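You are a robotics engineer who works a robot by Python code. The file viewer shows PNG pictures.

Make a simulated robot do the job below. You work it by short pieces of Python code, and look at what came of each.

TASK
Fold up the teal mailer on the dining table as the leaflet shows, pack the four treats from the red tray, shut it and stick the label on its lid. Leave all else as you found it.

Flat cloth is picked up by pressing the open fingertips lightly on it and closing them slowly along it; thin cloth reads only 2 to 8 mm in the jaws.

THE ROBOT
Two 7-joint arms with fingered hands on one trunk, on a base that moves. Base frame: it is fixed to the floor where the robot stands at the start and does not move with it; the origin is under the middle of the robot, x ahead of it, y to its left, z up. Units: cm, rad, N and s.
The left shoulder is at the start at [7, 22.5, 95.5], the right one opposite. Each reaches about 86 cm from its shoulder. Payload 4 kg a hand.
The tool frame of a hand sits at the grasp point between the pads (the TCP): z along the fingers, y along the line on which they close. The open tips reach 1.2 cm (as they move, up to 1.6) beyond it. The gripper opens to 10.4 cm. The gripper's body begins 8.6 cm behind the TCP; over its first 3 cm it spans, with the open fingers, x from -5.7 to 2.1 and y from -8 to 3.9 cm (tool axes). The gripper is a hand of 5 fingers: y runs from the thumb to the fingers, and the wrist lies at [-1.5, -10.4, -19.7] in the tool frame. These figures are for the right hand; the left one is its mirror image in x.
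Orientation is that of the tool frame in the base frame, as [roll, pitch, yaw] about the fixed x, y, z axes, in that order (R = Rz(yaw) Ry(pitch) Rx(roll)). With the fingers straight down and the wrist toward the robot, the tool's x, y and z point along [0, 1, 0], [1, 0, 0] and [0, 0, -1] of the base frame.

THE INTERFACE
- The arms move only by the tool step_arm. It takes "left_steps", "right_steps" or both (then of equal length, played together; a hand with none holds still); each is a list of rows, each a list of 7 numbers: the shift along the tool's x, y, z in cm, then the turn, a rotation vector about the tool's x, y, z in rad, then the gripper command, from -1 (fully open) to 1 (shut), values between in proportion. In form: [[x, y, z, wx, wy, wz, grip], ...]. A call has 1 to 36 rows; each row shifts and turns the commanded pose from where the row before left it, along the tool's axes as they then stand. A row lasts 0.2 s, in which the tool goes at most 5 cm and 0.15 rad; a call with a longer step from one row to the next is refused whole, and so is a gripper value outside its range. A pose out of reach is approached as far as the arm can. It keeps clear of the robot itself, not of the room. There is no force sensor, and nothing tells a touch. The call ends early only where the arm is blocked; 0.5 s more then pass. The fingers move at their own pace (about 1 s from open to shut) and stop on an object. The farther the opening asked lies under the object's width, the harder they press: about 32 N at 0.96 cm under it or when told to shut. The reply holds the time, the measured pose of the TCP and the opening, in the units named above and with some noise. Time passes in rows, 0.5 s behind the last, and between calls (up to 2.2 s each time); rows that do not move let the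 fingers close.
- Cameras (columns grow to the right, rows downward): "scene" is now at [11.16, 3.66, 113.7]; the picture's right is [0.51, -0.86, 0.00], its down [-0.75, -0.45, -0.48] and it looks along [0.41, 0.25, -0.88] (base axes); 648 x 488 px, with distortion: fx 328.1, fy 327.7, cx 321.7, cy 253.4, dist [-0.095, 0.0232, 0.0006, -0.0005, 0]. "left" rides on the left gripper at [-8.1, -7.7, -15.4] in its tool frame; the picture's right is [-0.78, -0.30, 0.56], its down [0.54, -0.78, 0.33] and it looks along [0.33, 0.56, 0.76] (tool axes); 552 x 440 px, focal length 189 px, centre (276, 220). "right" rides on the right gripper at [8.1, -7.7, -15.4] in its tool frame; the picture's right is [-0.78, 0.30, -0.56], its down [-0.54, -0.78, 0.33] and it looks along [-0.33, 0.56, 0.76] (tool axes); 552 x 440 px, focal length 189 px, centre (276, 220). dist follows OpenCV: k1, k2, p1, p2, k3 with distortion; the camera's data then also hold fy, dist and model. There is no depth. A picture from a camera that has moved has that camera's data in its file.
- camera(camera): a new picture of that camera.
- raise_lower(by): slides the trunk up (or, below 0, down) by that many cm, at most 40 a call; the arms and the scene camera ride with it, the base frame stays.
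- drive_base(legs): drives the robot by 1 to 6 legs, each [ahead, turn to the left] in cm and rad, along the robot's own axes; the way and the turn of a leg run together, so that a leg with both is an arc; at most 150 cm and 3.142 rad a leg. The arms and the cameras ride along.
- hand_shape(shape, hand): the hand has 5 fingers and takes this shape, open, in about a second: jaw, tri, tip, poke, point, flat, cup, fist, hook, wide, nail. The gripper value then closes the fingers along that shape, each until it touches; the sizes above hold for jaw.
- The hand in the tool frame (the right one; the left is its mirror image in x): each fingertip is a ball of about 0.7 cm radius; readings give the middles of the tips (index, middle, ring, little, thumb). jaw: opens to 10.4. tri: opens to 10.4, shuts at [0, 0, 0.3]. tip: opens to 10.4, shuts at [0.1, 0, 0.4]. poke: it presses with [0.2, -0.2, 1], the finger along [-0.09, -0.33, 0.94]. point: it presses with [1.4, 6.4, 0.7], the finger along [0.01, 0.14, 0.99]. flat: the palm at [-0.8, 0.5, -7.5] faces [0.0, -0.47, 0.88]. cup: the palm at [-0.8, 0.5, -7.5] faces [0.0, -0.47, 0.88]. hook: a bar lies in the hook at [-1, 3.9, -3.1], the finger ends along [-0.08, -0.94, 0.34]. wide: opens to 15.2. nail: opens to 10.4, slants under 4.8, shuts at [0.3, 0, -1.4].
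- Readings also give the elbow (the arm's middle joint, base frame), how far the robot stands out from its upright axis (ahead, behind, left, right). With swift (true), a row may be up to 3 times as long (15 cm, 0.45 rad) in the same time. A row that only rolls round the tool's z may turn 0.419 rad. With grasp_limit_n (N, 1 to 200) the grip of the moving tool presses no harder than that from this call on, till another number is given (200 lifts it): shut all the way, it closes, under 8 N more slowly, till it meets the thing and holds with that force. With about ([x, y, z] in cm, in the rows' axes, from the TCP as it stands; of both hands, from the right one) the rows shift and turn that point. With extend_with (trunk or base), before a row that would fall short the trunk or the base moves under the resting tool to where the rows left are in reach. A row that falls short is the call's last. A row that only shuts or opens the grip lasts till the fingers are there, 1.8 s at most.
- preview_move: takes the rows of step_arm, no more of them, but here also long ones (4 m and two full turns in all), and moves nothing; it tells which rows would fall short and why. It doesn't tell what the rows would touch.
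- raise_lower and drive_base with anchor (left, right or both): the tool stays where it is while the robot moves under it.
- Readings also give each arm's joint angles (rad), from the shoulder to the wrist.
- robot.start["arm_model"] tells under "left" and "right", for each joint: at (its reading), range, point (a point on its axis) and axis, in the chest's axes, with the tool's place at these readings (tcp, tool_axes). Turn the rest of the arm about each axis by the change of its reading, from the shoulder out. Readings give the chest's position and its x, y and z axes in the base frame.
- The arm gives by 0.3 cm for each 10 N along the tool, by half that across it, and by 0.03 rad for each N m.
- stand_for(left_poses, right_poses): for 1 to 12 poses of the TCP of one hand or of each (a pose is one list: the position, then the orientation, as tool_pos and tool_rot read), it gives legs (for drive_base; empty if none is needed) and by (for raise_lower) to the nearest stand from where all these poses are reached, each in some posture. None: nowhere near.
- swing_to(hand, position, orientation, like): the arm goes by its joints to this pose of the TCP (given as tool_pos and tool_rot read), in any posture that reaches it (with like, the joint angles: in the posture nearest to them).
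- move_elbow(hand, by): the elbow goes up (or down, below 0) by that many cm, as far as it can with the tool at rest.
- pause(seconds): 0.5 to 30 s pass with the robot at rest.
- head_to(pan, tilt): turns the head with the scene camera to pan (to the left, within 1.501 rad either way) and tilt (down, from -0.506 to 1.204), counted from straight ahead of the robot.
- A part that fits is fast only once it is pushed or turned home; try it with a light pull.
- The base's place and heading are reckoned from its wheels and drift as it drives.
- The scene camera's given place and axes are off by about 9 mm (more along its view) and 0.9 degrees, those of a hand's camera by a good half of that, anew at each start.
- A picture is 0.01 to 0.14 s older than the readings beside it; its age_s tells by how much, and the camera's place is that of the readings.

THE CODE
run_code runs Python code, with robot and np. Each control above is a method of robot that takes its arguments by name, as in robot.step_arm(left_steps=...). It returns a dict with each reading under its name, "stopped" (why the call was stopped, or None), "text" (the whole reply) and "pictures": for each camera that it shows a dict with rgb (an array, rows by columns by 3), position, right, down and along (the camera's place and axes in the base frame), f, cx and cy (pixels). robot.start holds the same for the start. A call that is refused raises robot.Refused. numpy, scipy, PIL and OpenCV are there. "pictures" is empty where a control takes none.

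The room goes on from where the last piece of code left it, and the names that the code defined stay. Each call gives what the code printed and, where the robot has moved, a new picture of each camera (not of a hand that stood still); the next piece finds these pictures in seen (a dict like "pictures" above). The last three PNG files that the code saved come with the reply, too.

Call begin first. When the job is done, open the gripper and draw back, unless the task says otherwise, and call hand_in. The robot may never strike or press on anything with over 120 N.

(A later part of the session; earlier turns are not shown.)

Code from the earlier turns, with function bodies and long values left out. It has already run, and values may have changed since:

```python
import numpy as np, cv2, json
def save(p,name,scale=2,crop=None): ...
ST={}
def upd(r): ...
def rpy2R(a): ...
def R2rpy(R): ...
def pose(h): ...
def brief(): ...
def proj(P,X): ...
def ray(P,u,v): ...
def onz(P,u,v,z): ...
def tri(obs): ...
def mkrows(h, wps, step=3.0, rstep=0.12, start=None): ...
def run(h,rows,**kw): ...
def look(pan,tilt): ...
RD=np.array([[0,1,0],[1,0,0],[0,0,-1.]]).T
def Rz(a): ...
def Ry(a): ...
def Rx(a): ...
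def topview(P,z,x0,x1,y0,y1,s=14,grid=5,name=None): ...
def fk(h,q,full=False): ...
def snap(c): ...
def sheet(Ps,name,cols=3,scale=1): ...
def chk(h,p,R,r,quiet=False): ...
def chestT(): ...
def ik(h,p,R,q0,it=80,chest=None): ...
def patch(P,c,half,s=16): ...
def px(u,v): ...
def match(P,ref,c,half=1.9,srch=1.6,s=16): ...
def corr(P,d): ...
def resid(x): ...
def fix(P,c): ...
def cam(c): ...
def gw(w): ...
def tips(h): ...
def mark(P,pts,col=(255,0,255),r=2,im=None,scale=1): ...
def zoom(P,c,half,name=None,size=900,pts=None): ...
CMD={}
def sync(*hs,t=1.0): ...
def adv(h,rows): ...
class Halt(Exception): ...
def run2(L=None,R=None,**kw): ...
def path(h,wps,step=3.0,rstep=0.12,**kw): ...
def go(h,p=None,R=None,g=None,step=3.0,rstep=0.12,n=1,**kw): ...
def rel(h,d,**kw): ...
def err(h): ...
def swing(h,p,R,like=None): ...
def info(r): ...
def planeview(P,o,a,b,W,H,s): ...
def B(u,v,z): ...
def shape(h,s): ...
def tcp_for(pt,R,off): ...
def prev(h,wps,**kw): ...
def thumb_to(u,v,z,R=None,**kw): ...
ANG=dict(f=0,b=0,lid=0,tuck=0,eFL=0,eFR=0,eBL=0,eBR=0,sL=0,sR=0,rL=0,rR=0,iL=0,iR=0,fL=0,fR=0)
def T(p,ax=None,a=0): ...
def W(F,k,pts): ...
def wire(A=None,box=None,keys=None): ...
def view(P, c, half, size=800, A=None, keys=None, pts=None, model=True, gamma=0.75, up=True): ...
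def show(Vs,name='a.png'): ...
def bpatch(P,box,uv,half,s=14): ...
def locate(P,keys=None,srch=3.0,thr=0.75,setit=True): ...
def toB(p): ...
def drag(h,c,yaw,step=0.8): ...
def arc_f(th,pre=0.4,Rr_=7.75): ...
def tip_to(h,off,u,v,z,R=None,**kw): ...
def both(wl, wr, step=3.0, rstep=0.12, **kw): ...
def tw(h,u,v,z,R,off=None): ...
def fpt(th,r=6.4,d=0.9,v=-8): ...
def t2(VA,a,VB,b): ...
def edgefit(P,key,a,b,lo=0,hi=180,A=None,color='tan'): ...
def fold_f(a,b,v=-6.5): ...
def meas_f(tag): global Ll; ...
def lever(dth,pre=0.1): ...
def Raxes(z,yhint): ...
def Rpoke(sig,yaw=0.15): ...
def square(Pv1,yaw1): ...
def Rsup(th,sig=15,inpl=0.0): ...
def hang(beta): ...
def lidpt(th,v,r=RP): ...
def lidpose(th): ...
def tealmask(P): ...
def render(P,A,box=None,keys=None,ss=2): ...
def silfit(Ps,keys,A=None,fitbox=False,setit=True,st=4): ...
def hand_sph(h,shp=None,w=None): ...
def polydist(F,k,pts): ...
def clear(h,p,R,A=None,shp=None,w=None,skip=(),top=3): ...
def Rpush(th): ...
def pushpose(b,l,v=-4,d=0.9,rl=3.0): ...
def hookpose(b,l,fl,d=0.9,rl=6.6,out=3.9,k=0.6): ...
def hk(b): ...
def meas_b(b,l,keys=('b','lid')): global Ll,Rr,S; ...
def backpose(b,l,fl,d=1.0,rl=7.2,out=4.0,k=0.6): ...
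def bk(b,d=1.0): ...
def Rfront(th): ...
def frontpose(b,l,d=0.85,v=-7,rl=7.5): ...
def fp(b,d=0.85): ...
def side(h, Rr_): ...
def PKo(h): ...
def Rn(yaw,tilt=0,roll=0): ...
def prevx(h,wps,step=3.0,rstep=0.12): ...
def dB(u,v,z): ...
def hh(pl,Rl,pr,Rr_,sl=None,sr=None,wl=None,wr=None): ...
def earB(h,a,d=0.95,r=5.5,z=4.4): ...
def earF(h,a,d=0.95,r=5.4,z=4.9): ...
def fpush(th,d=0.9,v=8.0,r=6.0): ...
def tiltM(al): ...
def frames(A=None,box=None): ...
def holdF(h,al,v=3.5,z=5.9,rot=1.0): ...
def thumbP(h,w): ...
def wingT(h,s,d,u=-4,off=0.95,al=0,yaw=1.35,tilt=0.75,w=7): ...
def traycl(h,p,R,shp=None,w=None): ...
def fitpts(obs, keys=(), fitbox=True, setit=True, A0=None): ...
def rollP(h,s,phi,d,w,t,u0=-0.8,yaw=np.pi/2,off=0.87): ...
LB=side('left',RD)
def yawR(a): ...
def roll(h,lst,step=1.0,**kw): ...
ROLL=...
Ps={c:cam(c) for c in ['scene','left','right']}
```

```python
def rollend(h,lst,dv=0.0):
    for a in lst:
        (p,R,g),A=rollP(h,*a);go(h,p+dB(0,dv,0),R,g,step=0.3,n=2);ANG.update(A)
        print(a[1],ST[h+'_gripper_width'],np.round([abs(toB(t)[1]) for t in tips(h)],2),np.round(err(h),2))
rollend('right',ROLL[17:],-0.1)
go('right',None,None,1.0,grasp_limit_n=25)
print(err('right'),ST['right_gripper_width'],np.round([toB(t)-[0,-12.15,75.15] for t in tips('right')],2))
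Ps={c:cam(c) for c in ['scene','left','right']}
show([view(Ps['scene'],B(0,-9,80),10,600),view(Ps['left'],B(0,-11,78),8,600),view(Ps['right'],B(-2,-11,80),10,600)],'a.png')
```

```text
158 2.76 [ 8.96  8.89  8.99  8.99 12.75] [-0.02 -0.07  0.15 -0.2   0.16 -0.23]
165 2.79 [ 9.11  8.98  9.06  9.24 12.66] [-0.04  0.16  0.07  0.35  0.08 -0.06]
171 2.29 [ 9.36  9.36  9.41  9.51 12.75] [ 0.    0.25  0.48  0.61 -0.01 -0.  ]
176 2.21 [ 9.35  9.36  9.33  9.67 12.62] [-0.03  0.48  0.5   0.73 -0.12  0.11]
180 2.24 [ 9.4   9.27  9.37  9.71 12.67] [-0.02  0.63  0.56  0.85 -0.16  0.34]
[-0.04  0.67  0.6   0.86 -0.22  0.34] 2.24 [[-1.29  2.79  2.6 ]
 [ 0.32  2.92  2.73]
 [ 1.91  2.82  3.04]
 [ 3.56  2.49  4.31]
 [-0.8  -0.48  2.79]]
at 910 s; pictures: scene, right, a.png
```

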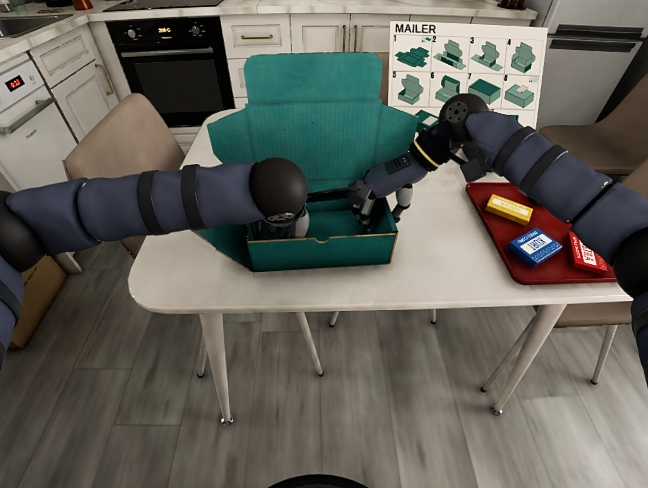

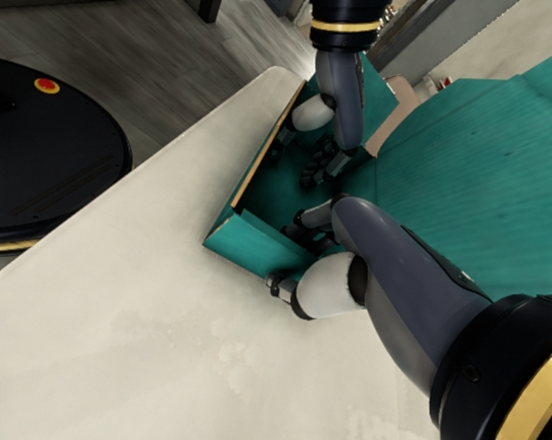

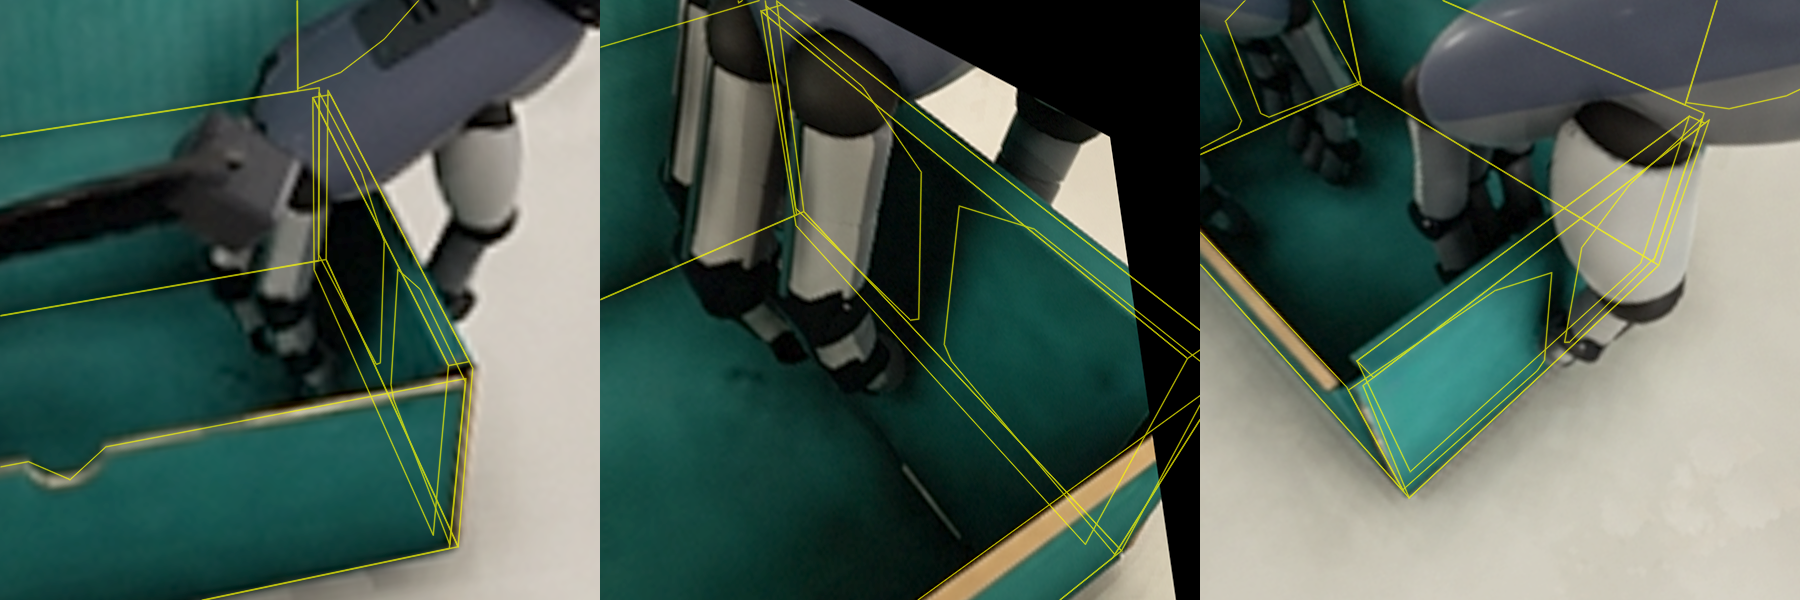

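```python
for dz,dv in [(0.45,0.2),(0.4,0.0),(0.25,0)]:
    go('right',CMD['right'][0]+dB(0,dv,dz),None,1.0,n=3)
    print(np.round(err('right'),2),ST['right_gripper_width'],np.round([toB(t)-[0,-12.15,75.15] for t in tips('right')],2)[[0,1,4]].tolist())
Ps={c:cam(c) for c in ['scene','left','right']}
show([view(Ps['scene'],B(0,-9,80),10,600),view(Ps['left'],B(0,-11,78),8,600),view(Ps['right'],B(-2,-11,80),10,600)],'a.png')
```

```text
[-0.07  0.22  0.07  0.67 -0.01  0.17] 2.08 [[-1.25, 2.48, 2.71], [0.25, 2.46, 2.7], [-0.89, -0.71, 2.71]]
[ 0.05  0.12 -0.13  0.26  0.02  0.05] 1.68 [[-1.5, 2.04, 2.83], [0.43, 2.17, 2.9], [-0.72, -0.64, 2.99]]
[-0.1   0.11 -0.21  0.15  0.01 -0.06] 0.96 [[-1.51, 1.5, 3.01], [0.1, 1.65, 3.16], [-0.89, -0.29, 3.13]]
at 914 s; pictures: scene, right, a.png
```

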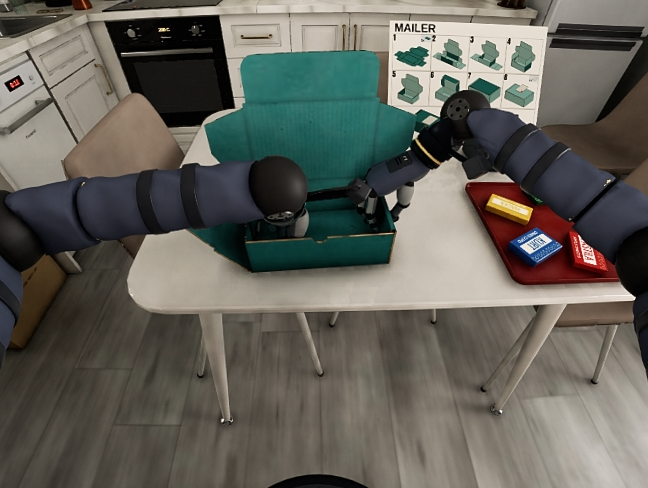

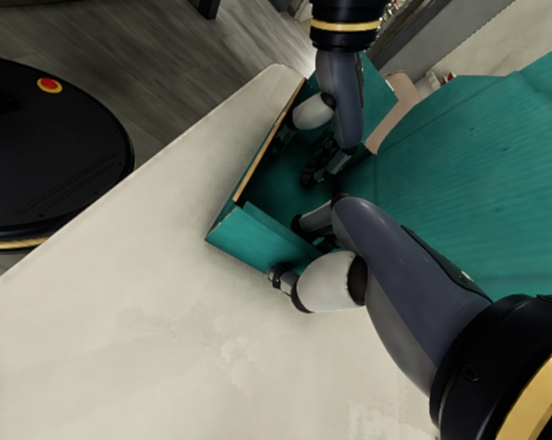

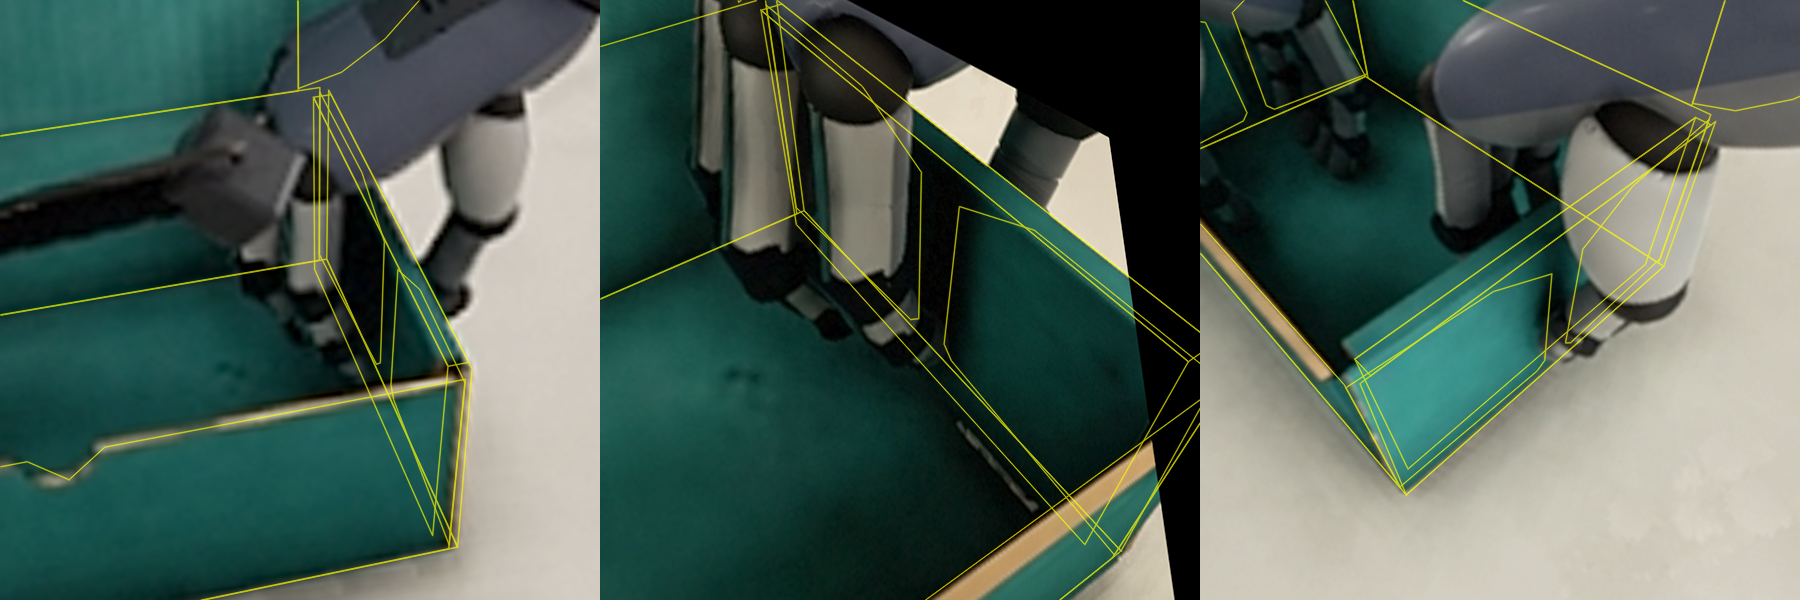

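```python
for dz,dv in [(-0.3,0.0),(-0.3,0.0),(-0.25,0)]:
    go('right',CMD['right'][0]+dB(0,dv,dz),None,1.0,n=3)
    print(np.round(err('right'),2),ST['right_gripper_width'],np.round([toB(t)-[0,-12.15,75.15] for t in tips('right')],2)[[0,1,4]].tolist())
Ps={c:cam(c) for c in ['scene','left','right']}
show([view(Ps['left'],B(-3,-11,76.5),5,900,model=False,gamma=0.5),view(Ps['right'],B(-6,-12,81),5,900,model=False)],'a.png')
```

```text
[ 0.08 -0.   -0.22  0.14  0.13  0.05] 0.89 [[-1.34, 1.37, 2.7], [0.4, 1.52, 2.67], [-0.71, -0.42, 2.82]]
[ 0.07  0.02  0.04  0.28 -0.27  0.05] 0.89 [[-1.34, 1.39, 2.66], [0.4, 1.55, 2.64], [-0.74, -0.48, 2.67]]
[ 0.04  0.09  0.45  0.34 -0.26  0.05] 0.8 [[-1.49, 1.38, 2.88], [0.34, 1.55, 2.9], [-0.9, -0.45, 2.85]]
at 917 s; pictures: scene, a.png
```

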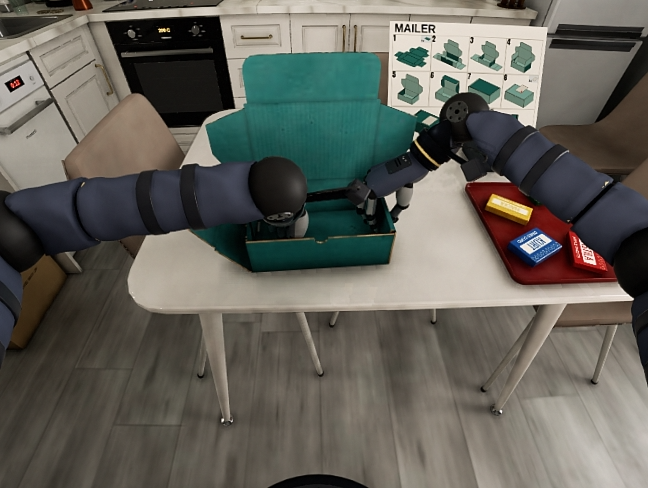

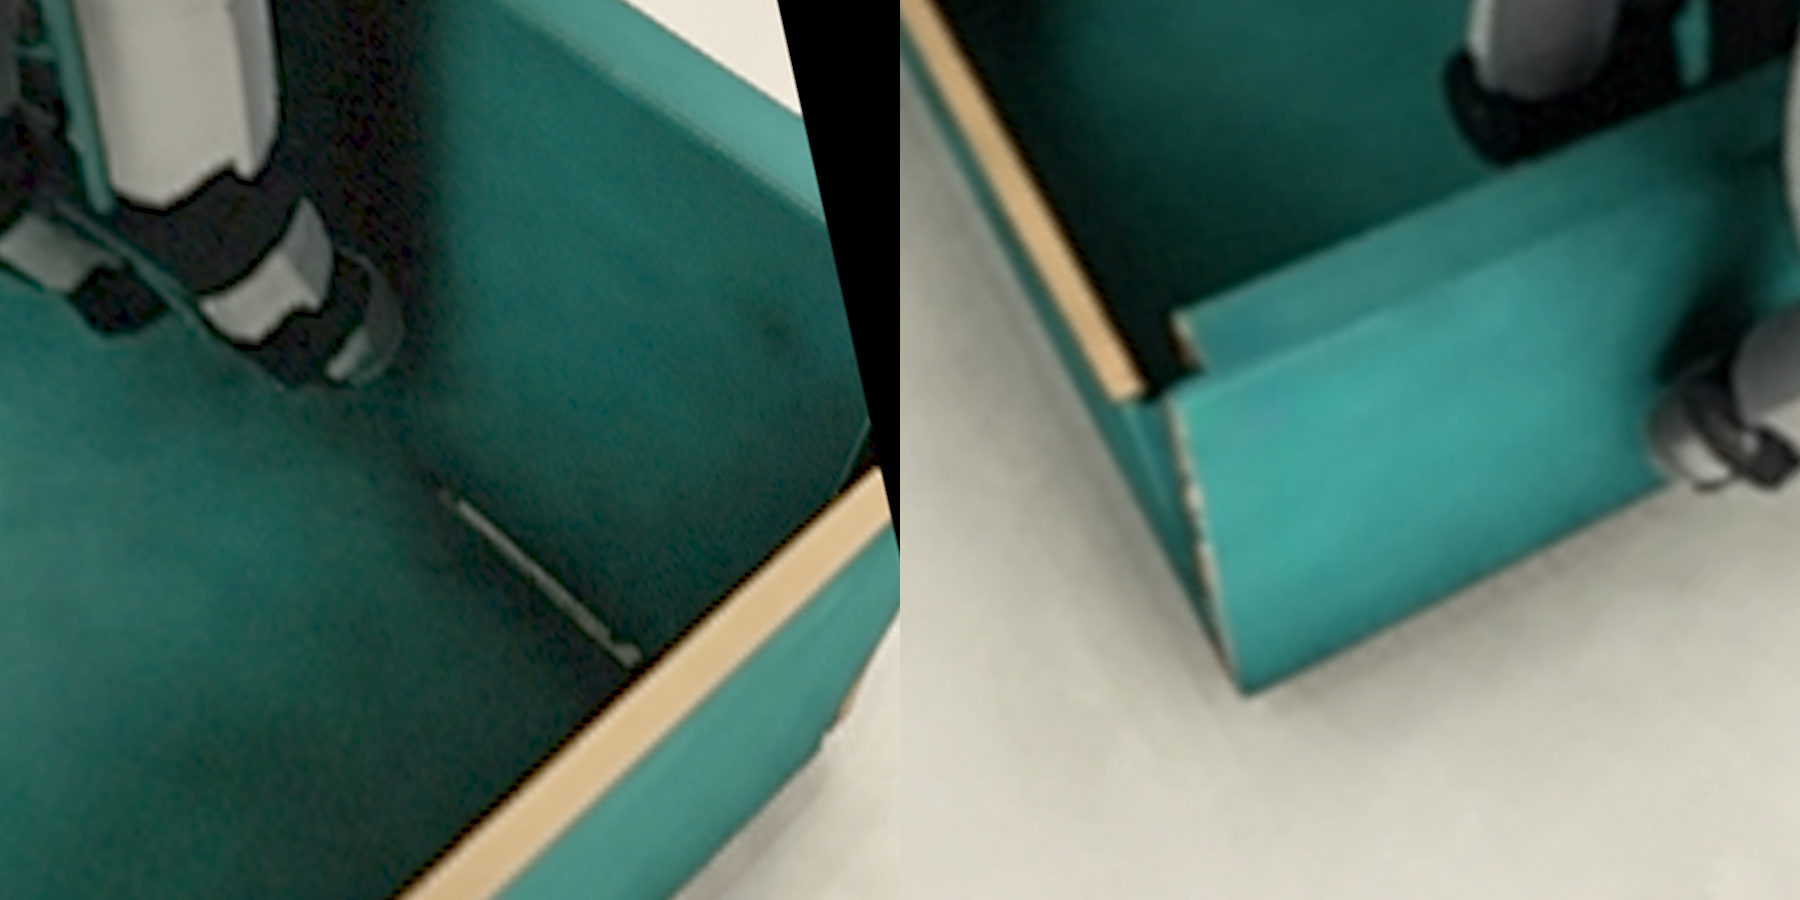

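```python
go('right',CMD['right'][0]+dB(0,0,0.35),None,1.0,n=2)
go('right',None,None,gw(1.6),n=2);go('right',None,None,gw(3.0),n=3)
print(np.round(err('right'),2),ST['right_gripper_width'])
Ps={c:cam(c) for c in ['scene','left','right']}
show([view(Ps['left'],B(-1,-11,77.5),7,900,model=False,gamma=0.5),view(Ps['right'],B(-6,-12,81),5,900,model=False)],'a.png')
```

```text
[-0.05  0.04 -0.05  0.21 -0.1   0.05] 3.12
at 920 s; pictures: scene, right, a.png
```

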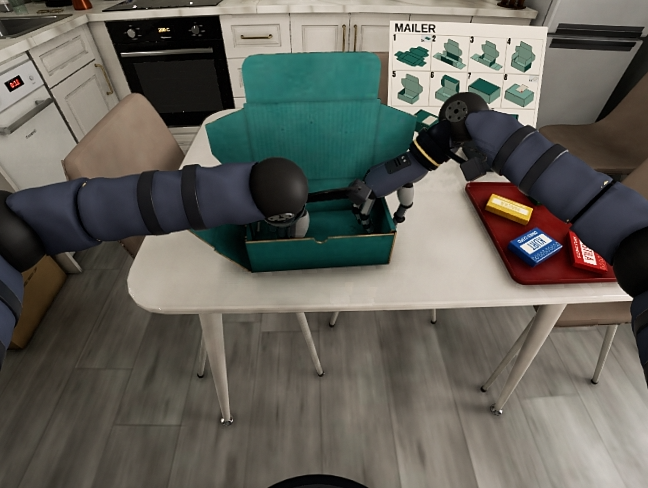

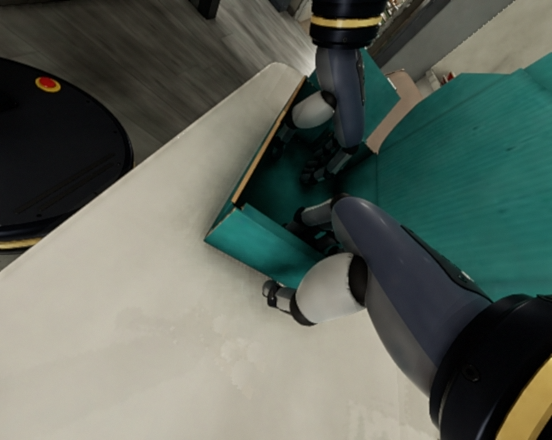

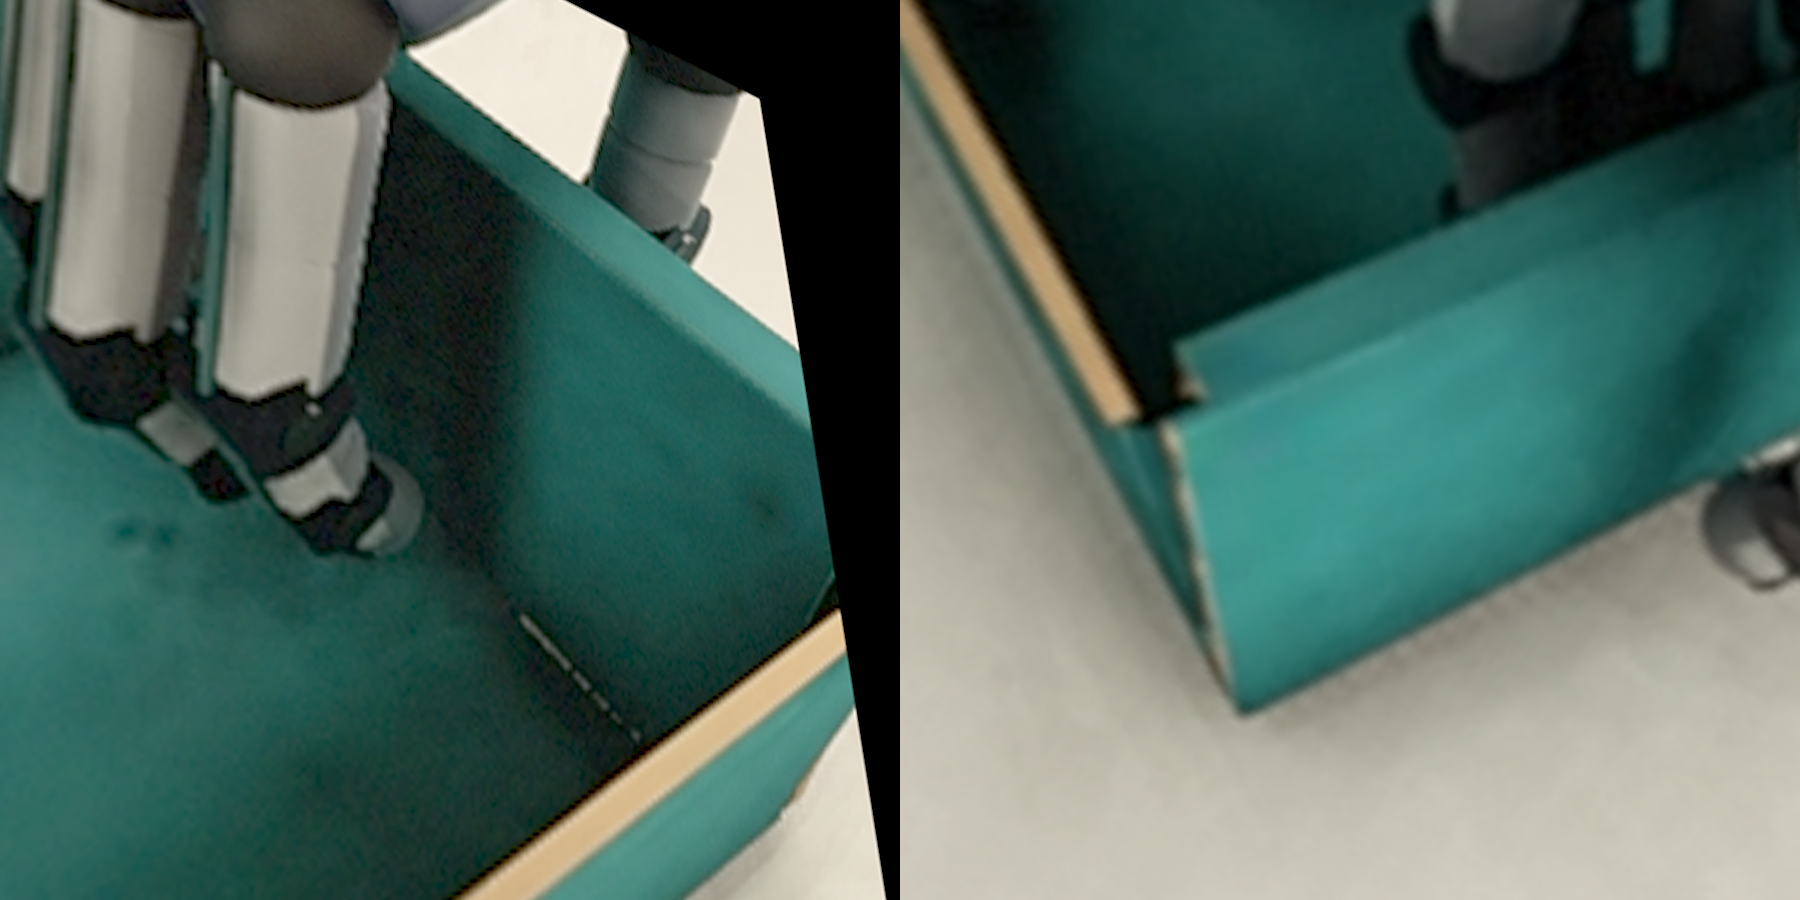

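```python
go('right',CMD['right'][0]+dB(0,0,9),None,step=2)
go('right',B(-1,-20,90),side('right',Rn(1.3,-0.2)))
Ps={c:cam(c) for c in ['scene','left','right']}
show([view(Ps['left'],B(0,-11,78.5),8,900,model=False,gamma=0.5),view(Ps['scene'],B(0,-11,79),8,900,model=True,gamma=0.6)],'a.png')
```

```text
at 923 s; pictures: scene, right, a.png
```

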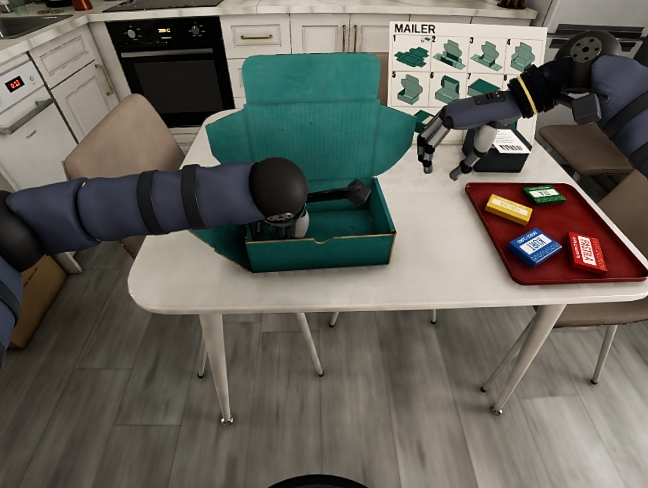

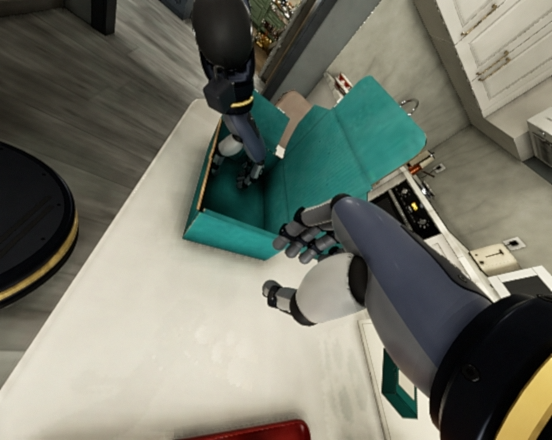

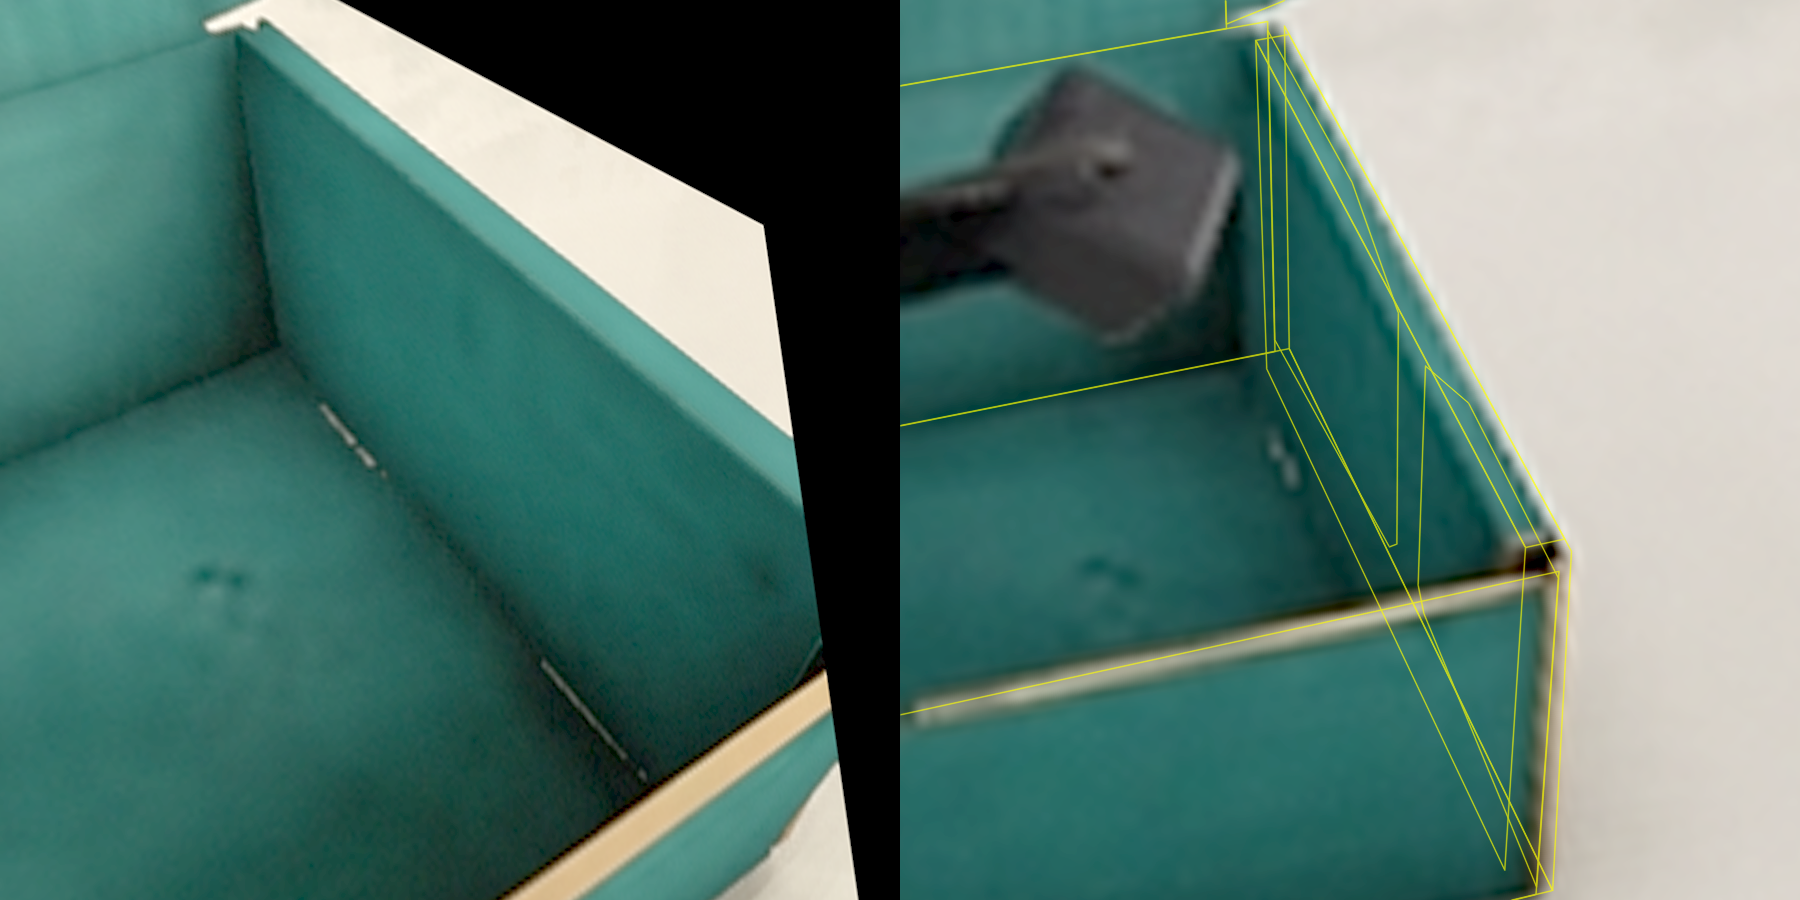

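```python
go('left',B(-2.4,4.4,76.8),LB,step=0.7)
go('left',B(-1.6,4.4,77.6),LB,step=1)
go('left',B(-1.6,4.4,92),LB,step=3)
go('left',B(-3,20,96),side('left',Rn(0.9,-0.4)),gw(5.7))
Ps={c:cam(c) for c in ['scene','left','right']}
silfit([Ps['scene']],['sL','b','lid'],fitbox=True,st=2)
print(edgefit(Ps['right'],'f',(-7.65,-11),(-7.65,-2),70,120),edgefit(Ps['left'],'f',(-7.65,11),(-7.65,2),70,120))
show([view(Ps['scene'],B(0,0,80),22,900),view(Ps['left'],B(0,0,79),16,900)],'a.png')
```

```text
{'sL': 51.2, 'b': 89.7, 'lid': -0.9} [28.07 13.47] 0.074 cost 499
(np.float64(88.5), 0.187) (np.float64(89.0), 0.19)
at 928 s; pictures: scene, left, a.png
```

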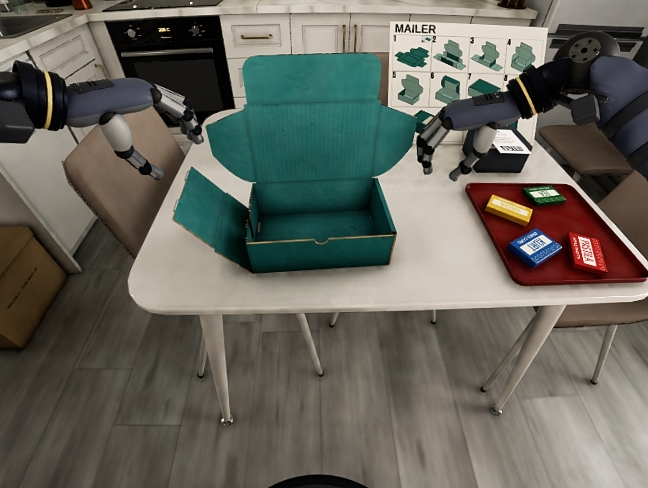

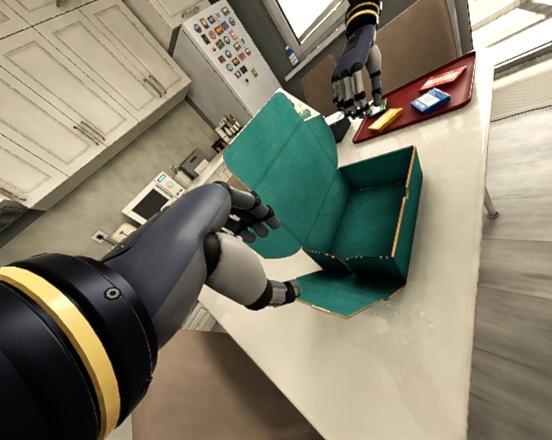

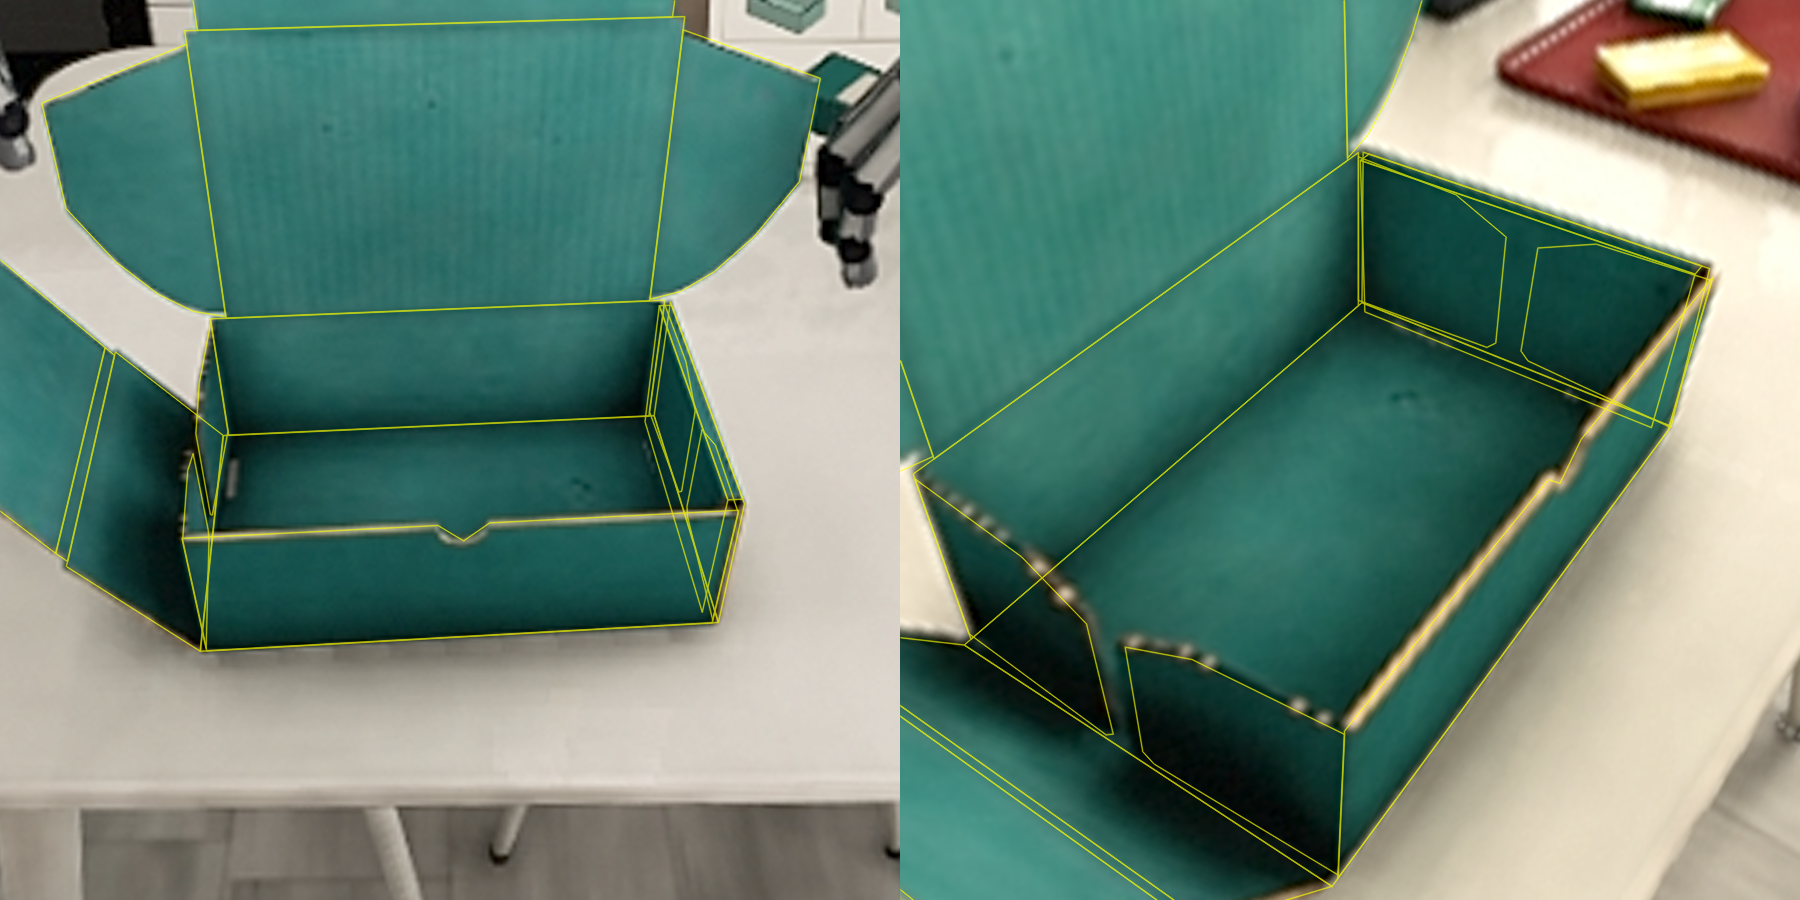

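```python
ANG['f']=88.5
RB=side('right',RD)
go('right',B(-1.8,-3.8,92),RB,gw(4))
go('right',B(-1.8,-3.8,77.2),RB,step=2.5)
go('right',B(-2.0,-3.8,75.55),RB,step=0.6)
print(toB(pose('right')[0]))
(p0,R0,g0),A=rollP('left',38,0,5,5.7,42,yaw=1.22)
(p1,R1,g1),A=rollP('left',38,0,10.5,5.7,42,yaw=1.22)
c,r=hand_sph('left','jaw',5.7);pts=p1+c@R1.T;m=pts[:,1]+r>52;print('max x near chair',(pts[m,0]+r[m]).max(),clear('left',p0,R0,None,'jaw',5.7),clear('left',p1,R1,None,'jaw',5.7))
assert (pts[m,0]+r[m]).max()<31
go('left',p1+np.array([0,0,8]),R1,g1)
go('left',p1,R1,g1)
go('left',p0,R0,g0,step=2)
roll('left',ROLL[1:7],grasp_limit_n=25)
Ps={c:cam(c) for c in ['scene','left','right']}
print(err('left'),ST['left_gripper_width'])
show([view(Ps['scene'],B(0,8,84),16,600),view(Ps['right'],B(0,12,82),12,600),view(Ps['left'],B(-2,12,83),12,600)],'a.png')
```

```text
[-1.92 -3.58 76.33]
max x near chair 25.73295522727832 [(2.3, 'table', 16), (2.9, 'iL', 1), (4.9, 'rL', 0)] [(5.1, 'iL', 0), (5.7, 'table', 16), (10.1, 'rL', 0)]
[ 0.07  0.1   0.09  0.11 -0.16  0.15] 5.66
at 942 s; pictures: scene, right, left, a.png
```

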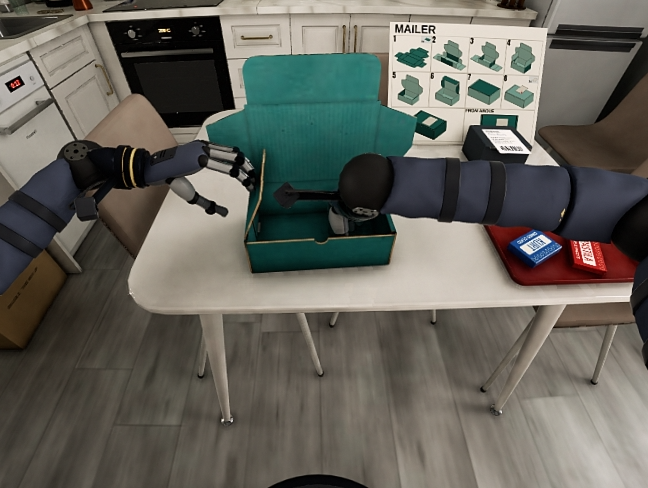

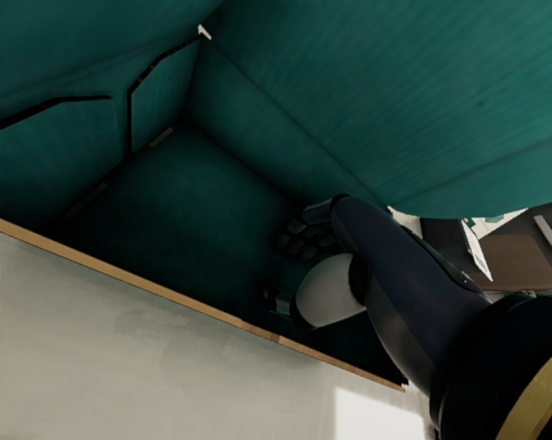

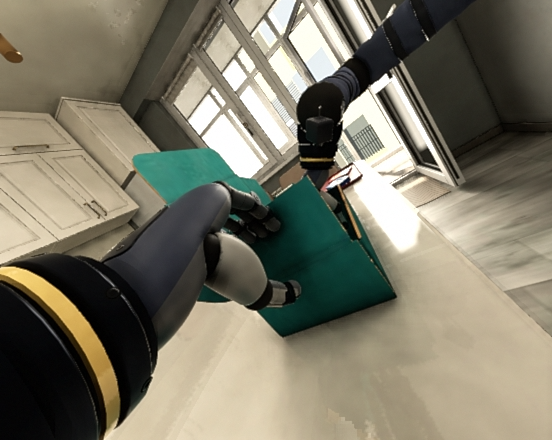

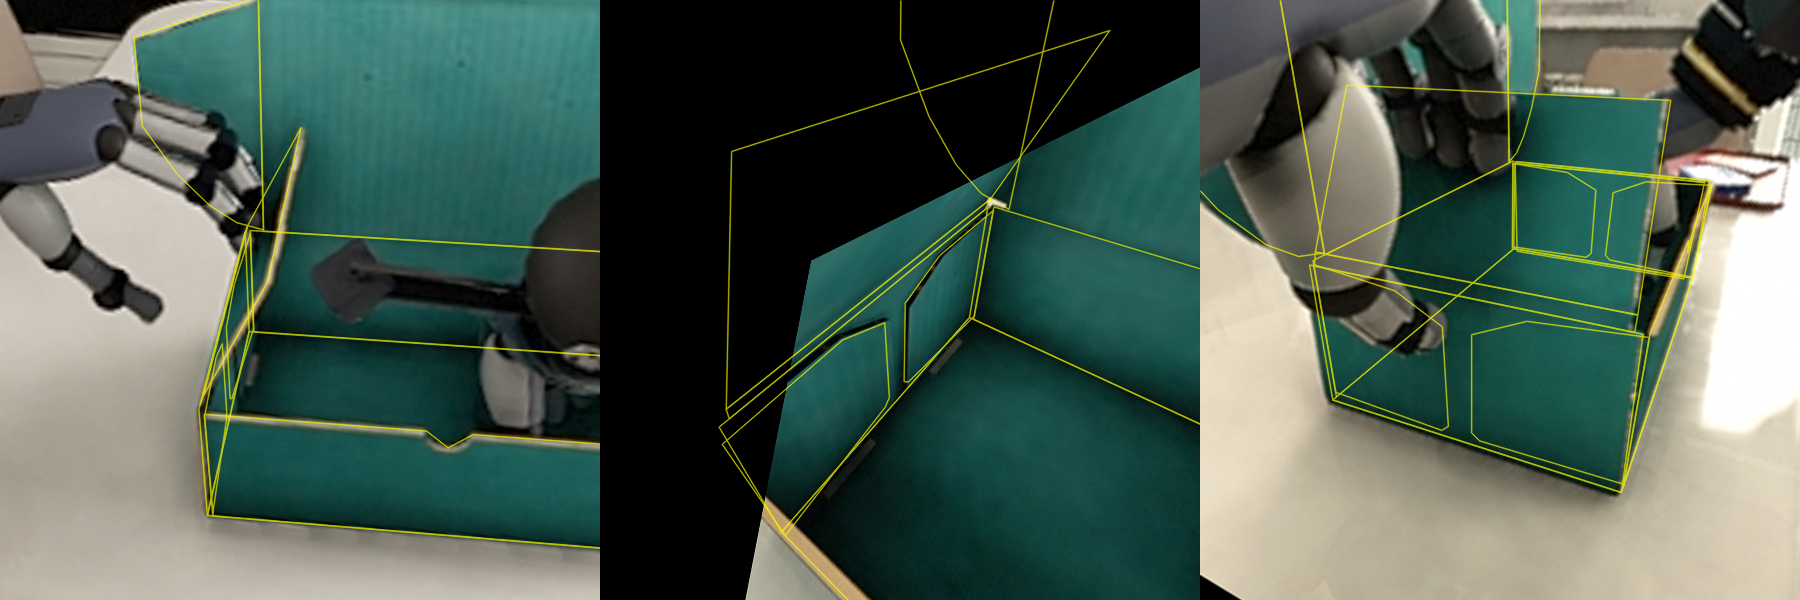

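```python
roll('left',ROLL[7:12])
P1=cam('right');V1=view(P1,B(0,9,81),12,600)
print(np.round(err('left'),2))
assert np.abs(err('left')[:3]).max()<0.45
roll('left',ROLL[12:17],step=0.5)
Ps={c:cam(c) for c in ['scene','left','right']}
print(err('left'),ST['left_gripper_width'],np.round([toB(t)-[0,12.15,75.15] for t in tips('left')],2))
show([V1,view(Ps['right'],B(0,10,79),9,600,gamma=0.55),view(Ps['left'],B(-2,11,80),10,600)],'a.png')
```

```text
[ 0.04 -0.05  0.05  0.05 -0.05  0.23]
[ 0.02  0.17  0.26  0.1  -0.45  0.17] 3.43 [[-1.35 -3.77  3.5 ]
 [ 0.32 -3.89  3.54]
 [ 1.88 -3.87  3.93]
 [ 3.58 -3.67  5.2 ]
 [-0.67  0.87  3.32]]
at 948 s; pictures: scene, left, a.png
```

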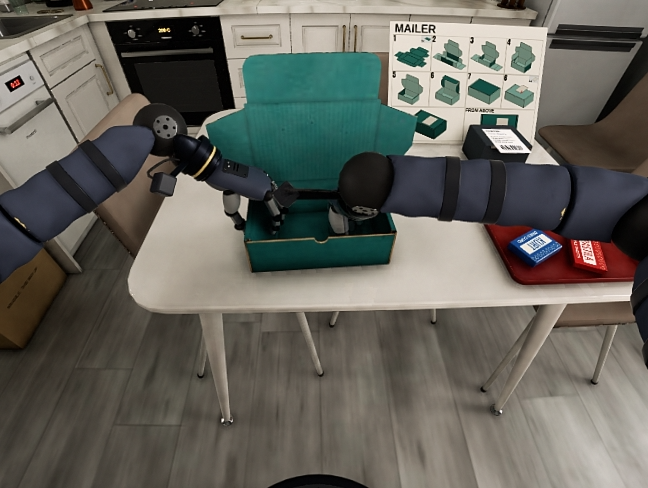

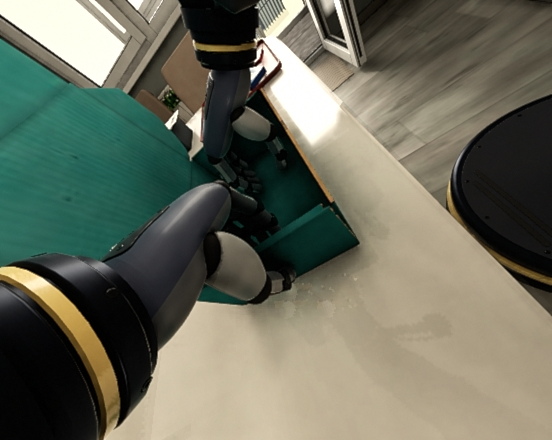

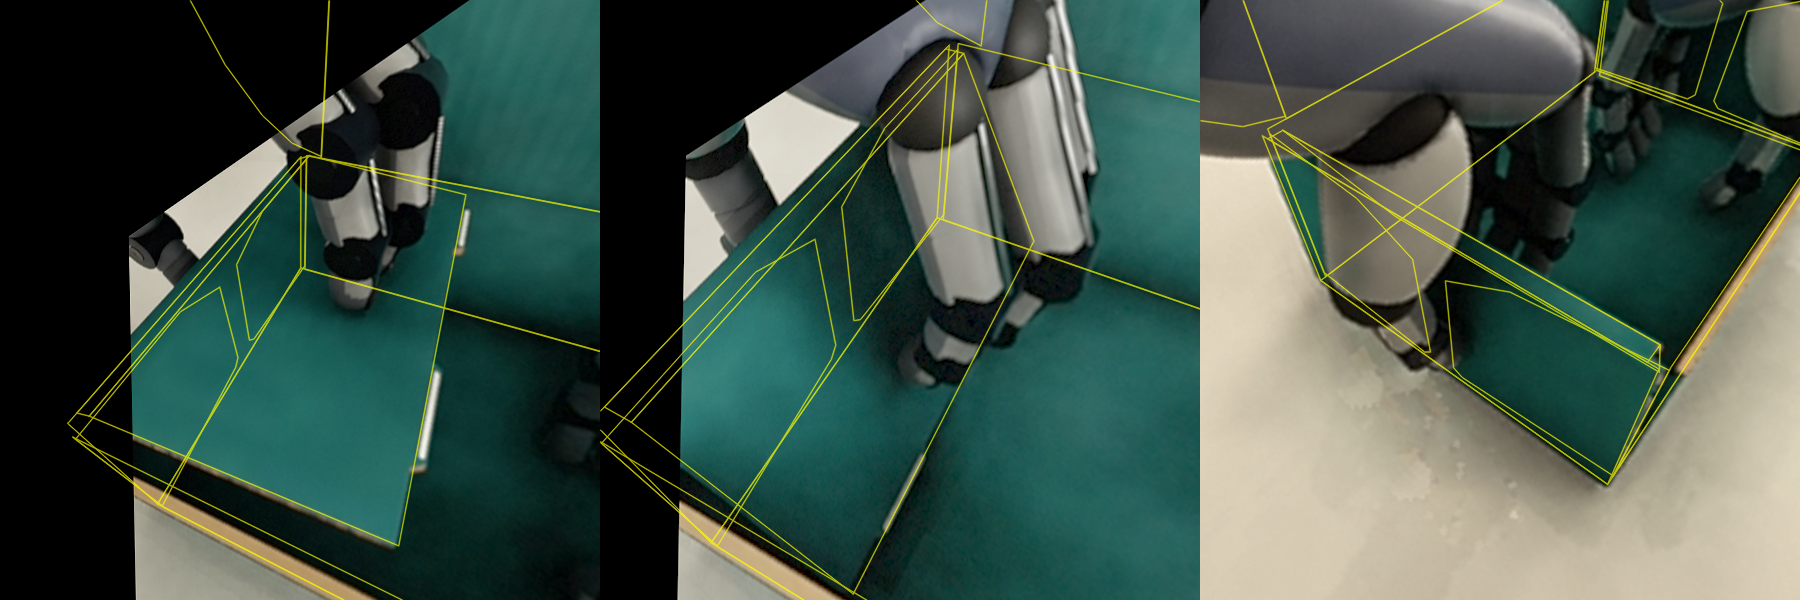

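```python
RL=side('left',Rn(np.pi/2,0))
def rep(h,s=1): print(np.round(err(h),2),ST[h+'_gripper_width'],np.round([toB(t)-[0,12.15*s,75.15] for t in tips(h)],2)[[0,1,4]].tolist())
print(np.round(toB(CMD['left'][0])-[0,12.15,75.15],2))
for w,ww,z in [(3.0,1.2,3.4),(2.4,0.95,3.35),(1.7,0.7,3.45),(None,0.5,3.6),(None,0.35,3.7)]:
    go('left',B(-0.8,12.15-ww,75.15+z),RL,gw(w) if w else 1.0,step=0.3,n=3);rep('left')
Ps={c:cam(c) for c in ['scene','left','right']}
show([view(Ps['right'],B(-1,11,77.5),7,900,model=False,gamma=0.5),view(Ps['left'],B(-6,12,81),5,900,model=False)],'a.png')
```

```text
[-0.8  -1.63  3.45]
[ 0.04  0.01  0.13  0.23 -0.27  0.34] 2.78 [[-1.31, -3.29, 3.08], [0.36, -3.24, 3.17], [-0.72, 0.92, 3.26]]
[-0.06 -0.02 -0.02  0.12 -0.39  0.23] 2.46 [[-1.39, -2.72, 2.92], [0.21, -2.92, 3.0], [-0.88, 0.88, 3.11]]
[-0.07 -0.09  0.11 -0.03 -0.12  0.23] 2.03 [[-1.46, -2.45, 3.18], [0.21, -2.6, 3.22], [-0.9, 0.79, 3.31]]
[ 0.01 -0.15 -0.21 -0.03 -0.12  0.17] 1.9 [[-1.28, -2.2, 3.04], [0.33, -2.34, 3.13], [-0.83, 0.75, 3.17]]
[-0.   -0.07 -0.18  0.1  -0.05  0.17] 1.71 [[-1.44, -1.95, 3.23], [0.28, -2.06, 3.27], [-0.83, 0.85, 3.38]]
at 954 s; pictures: scene, left, a.png
```

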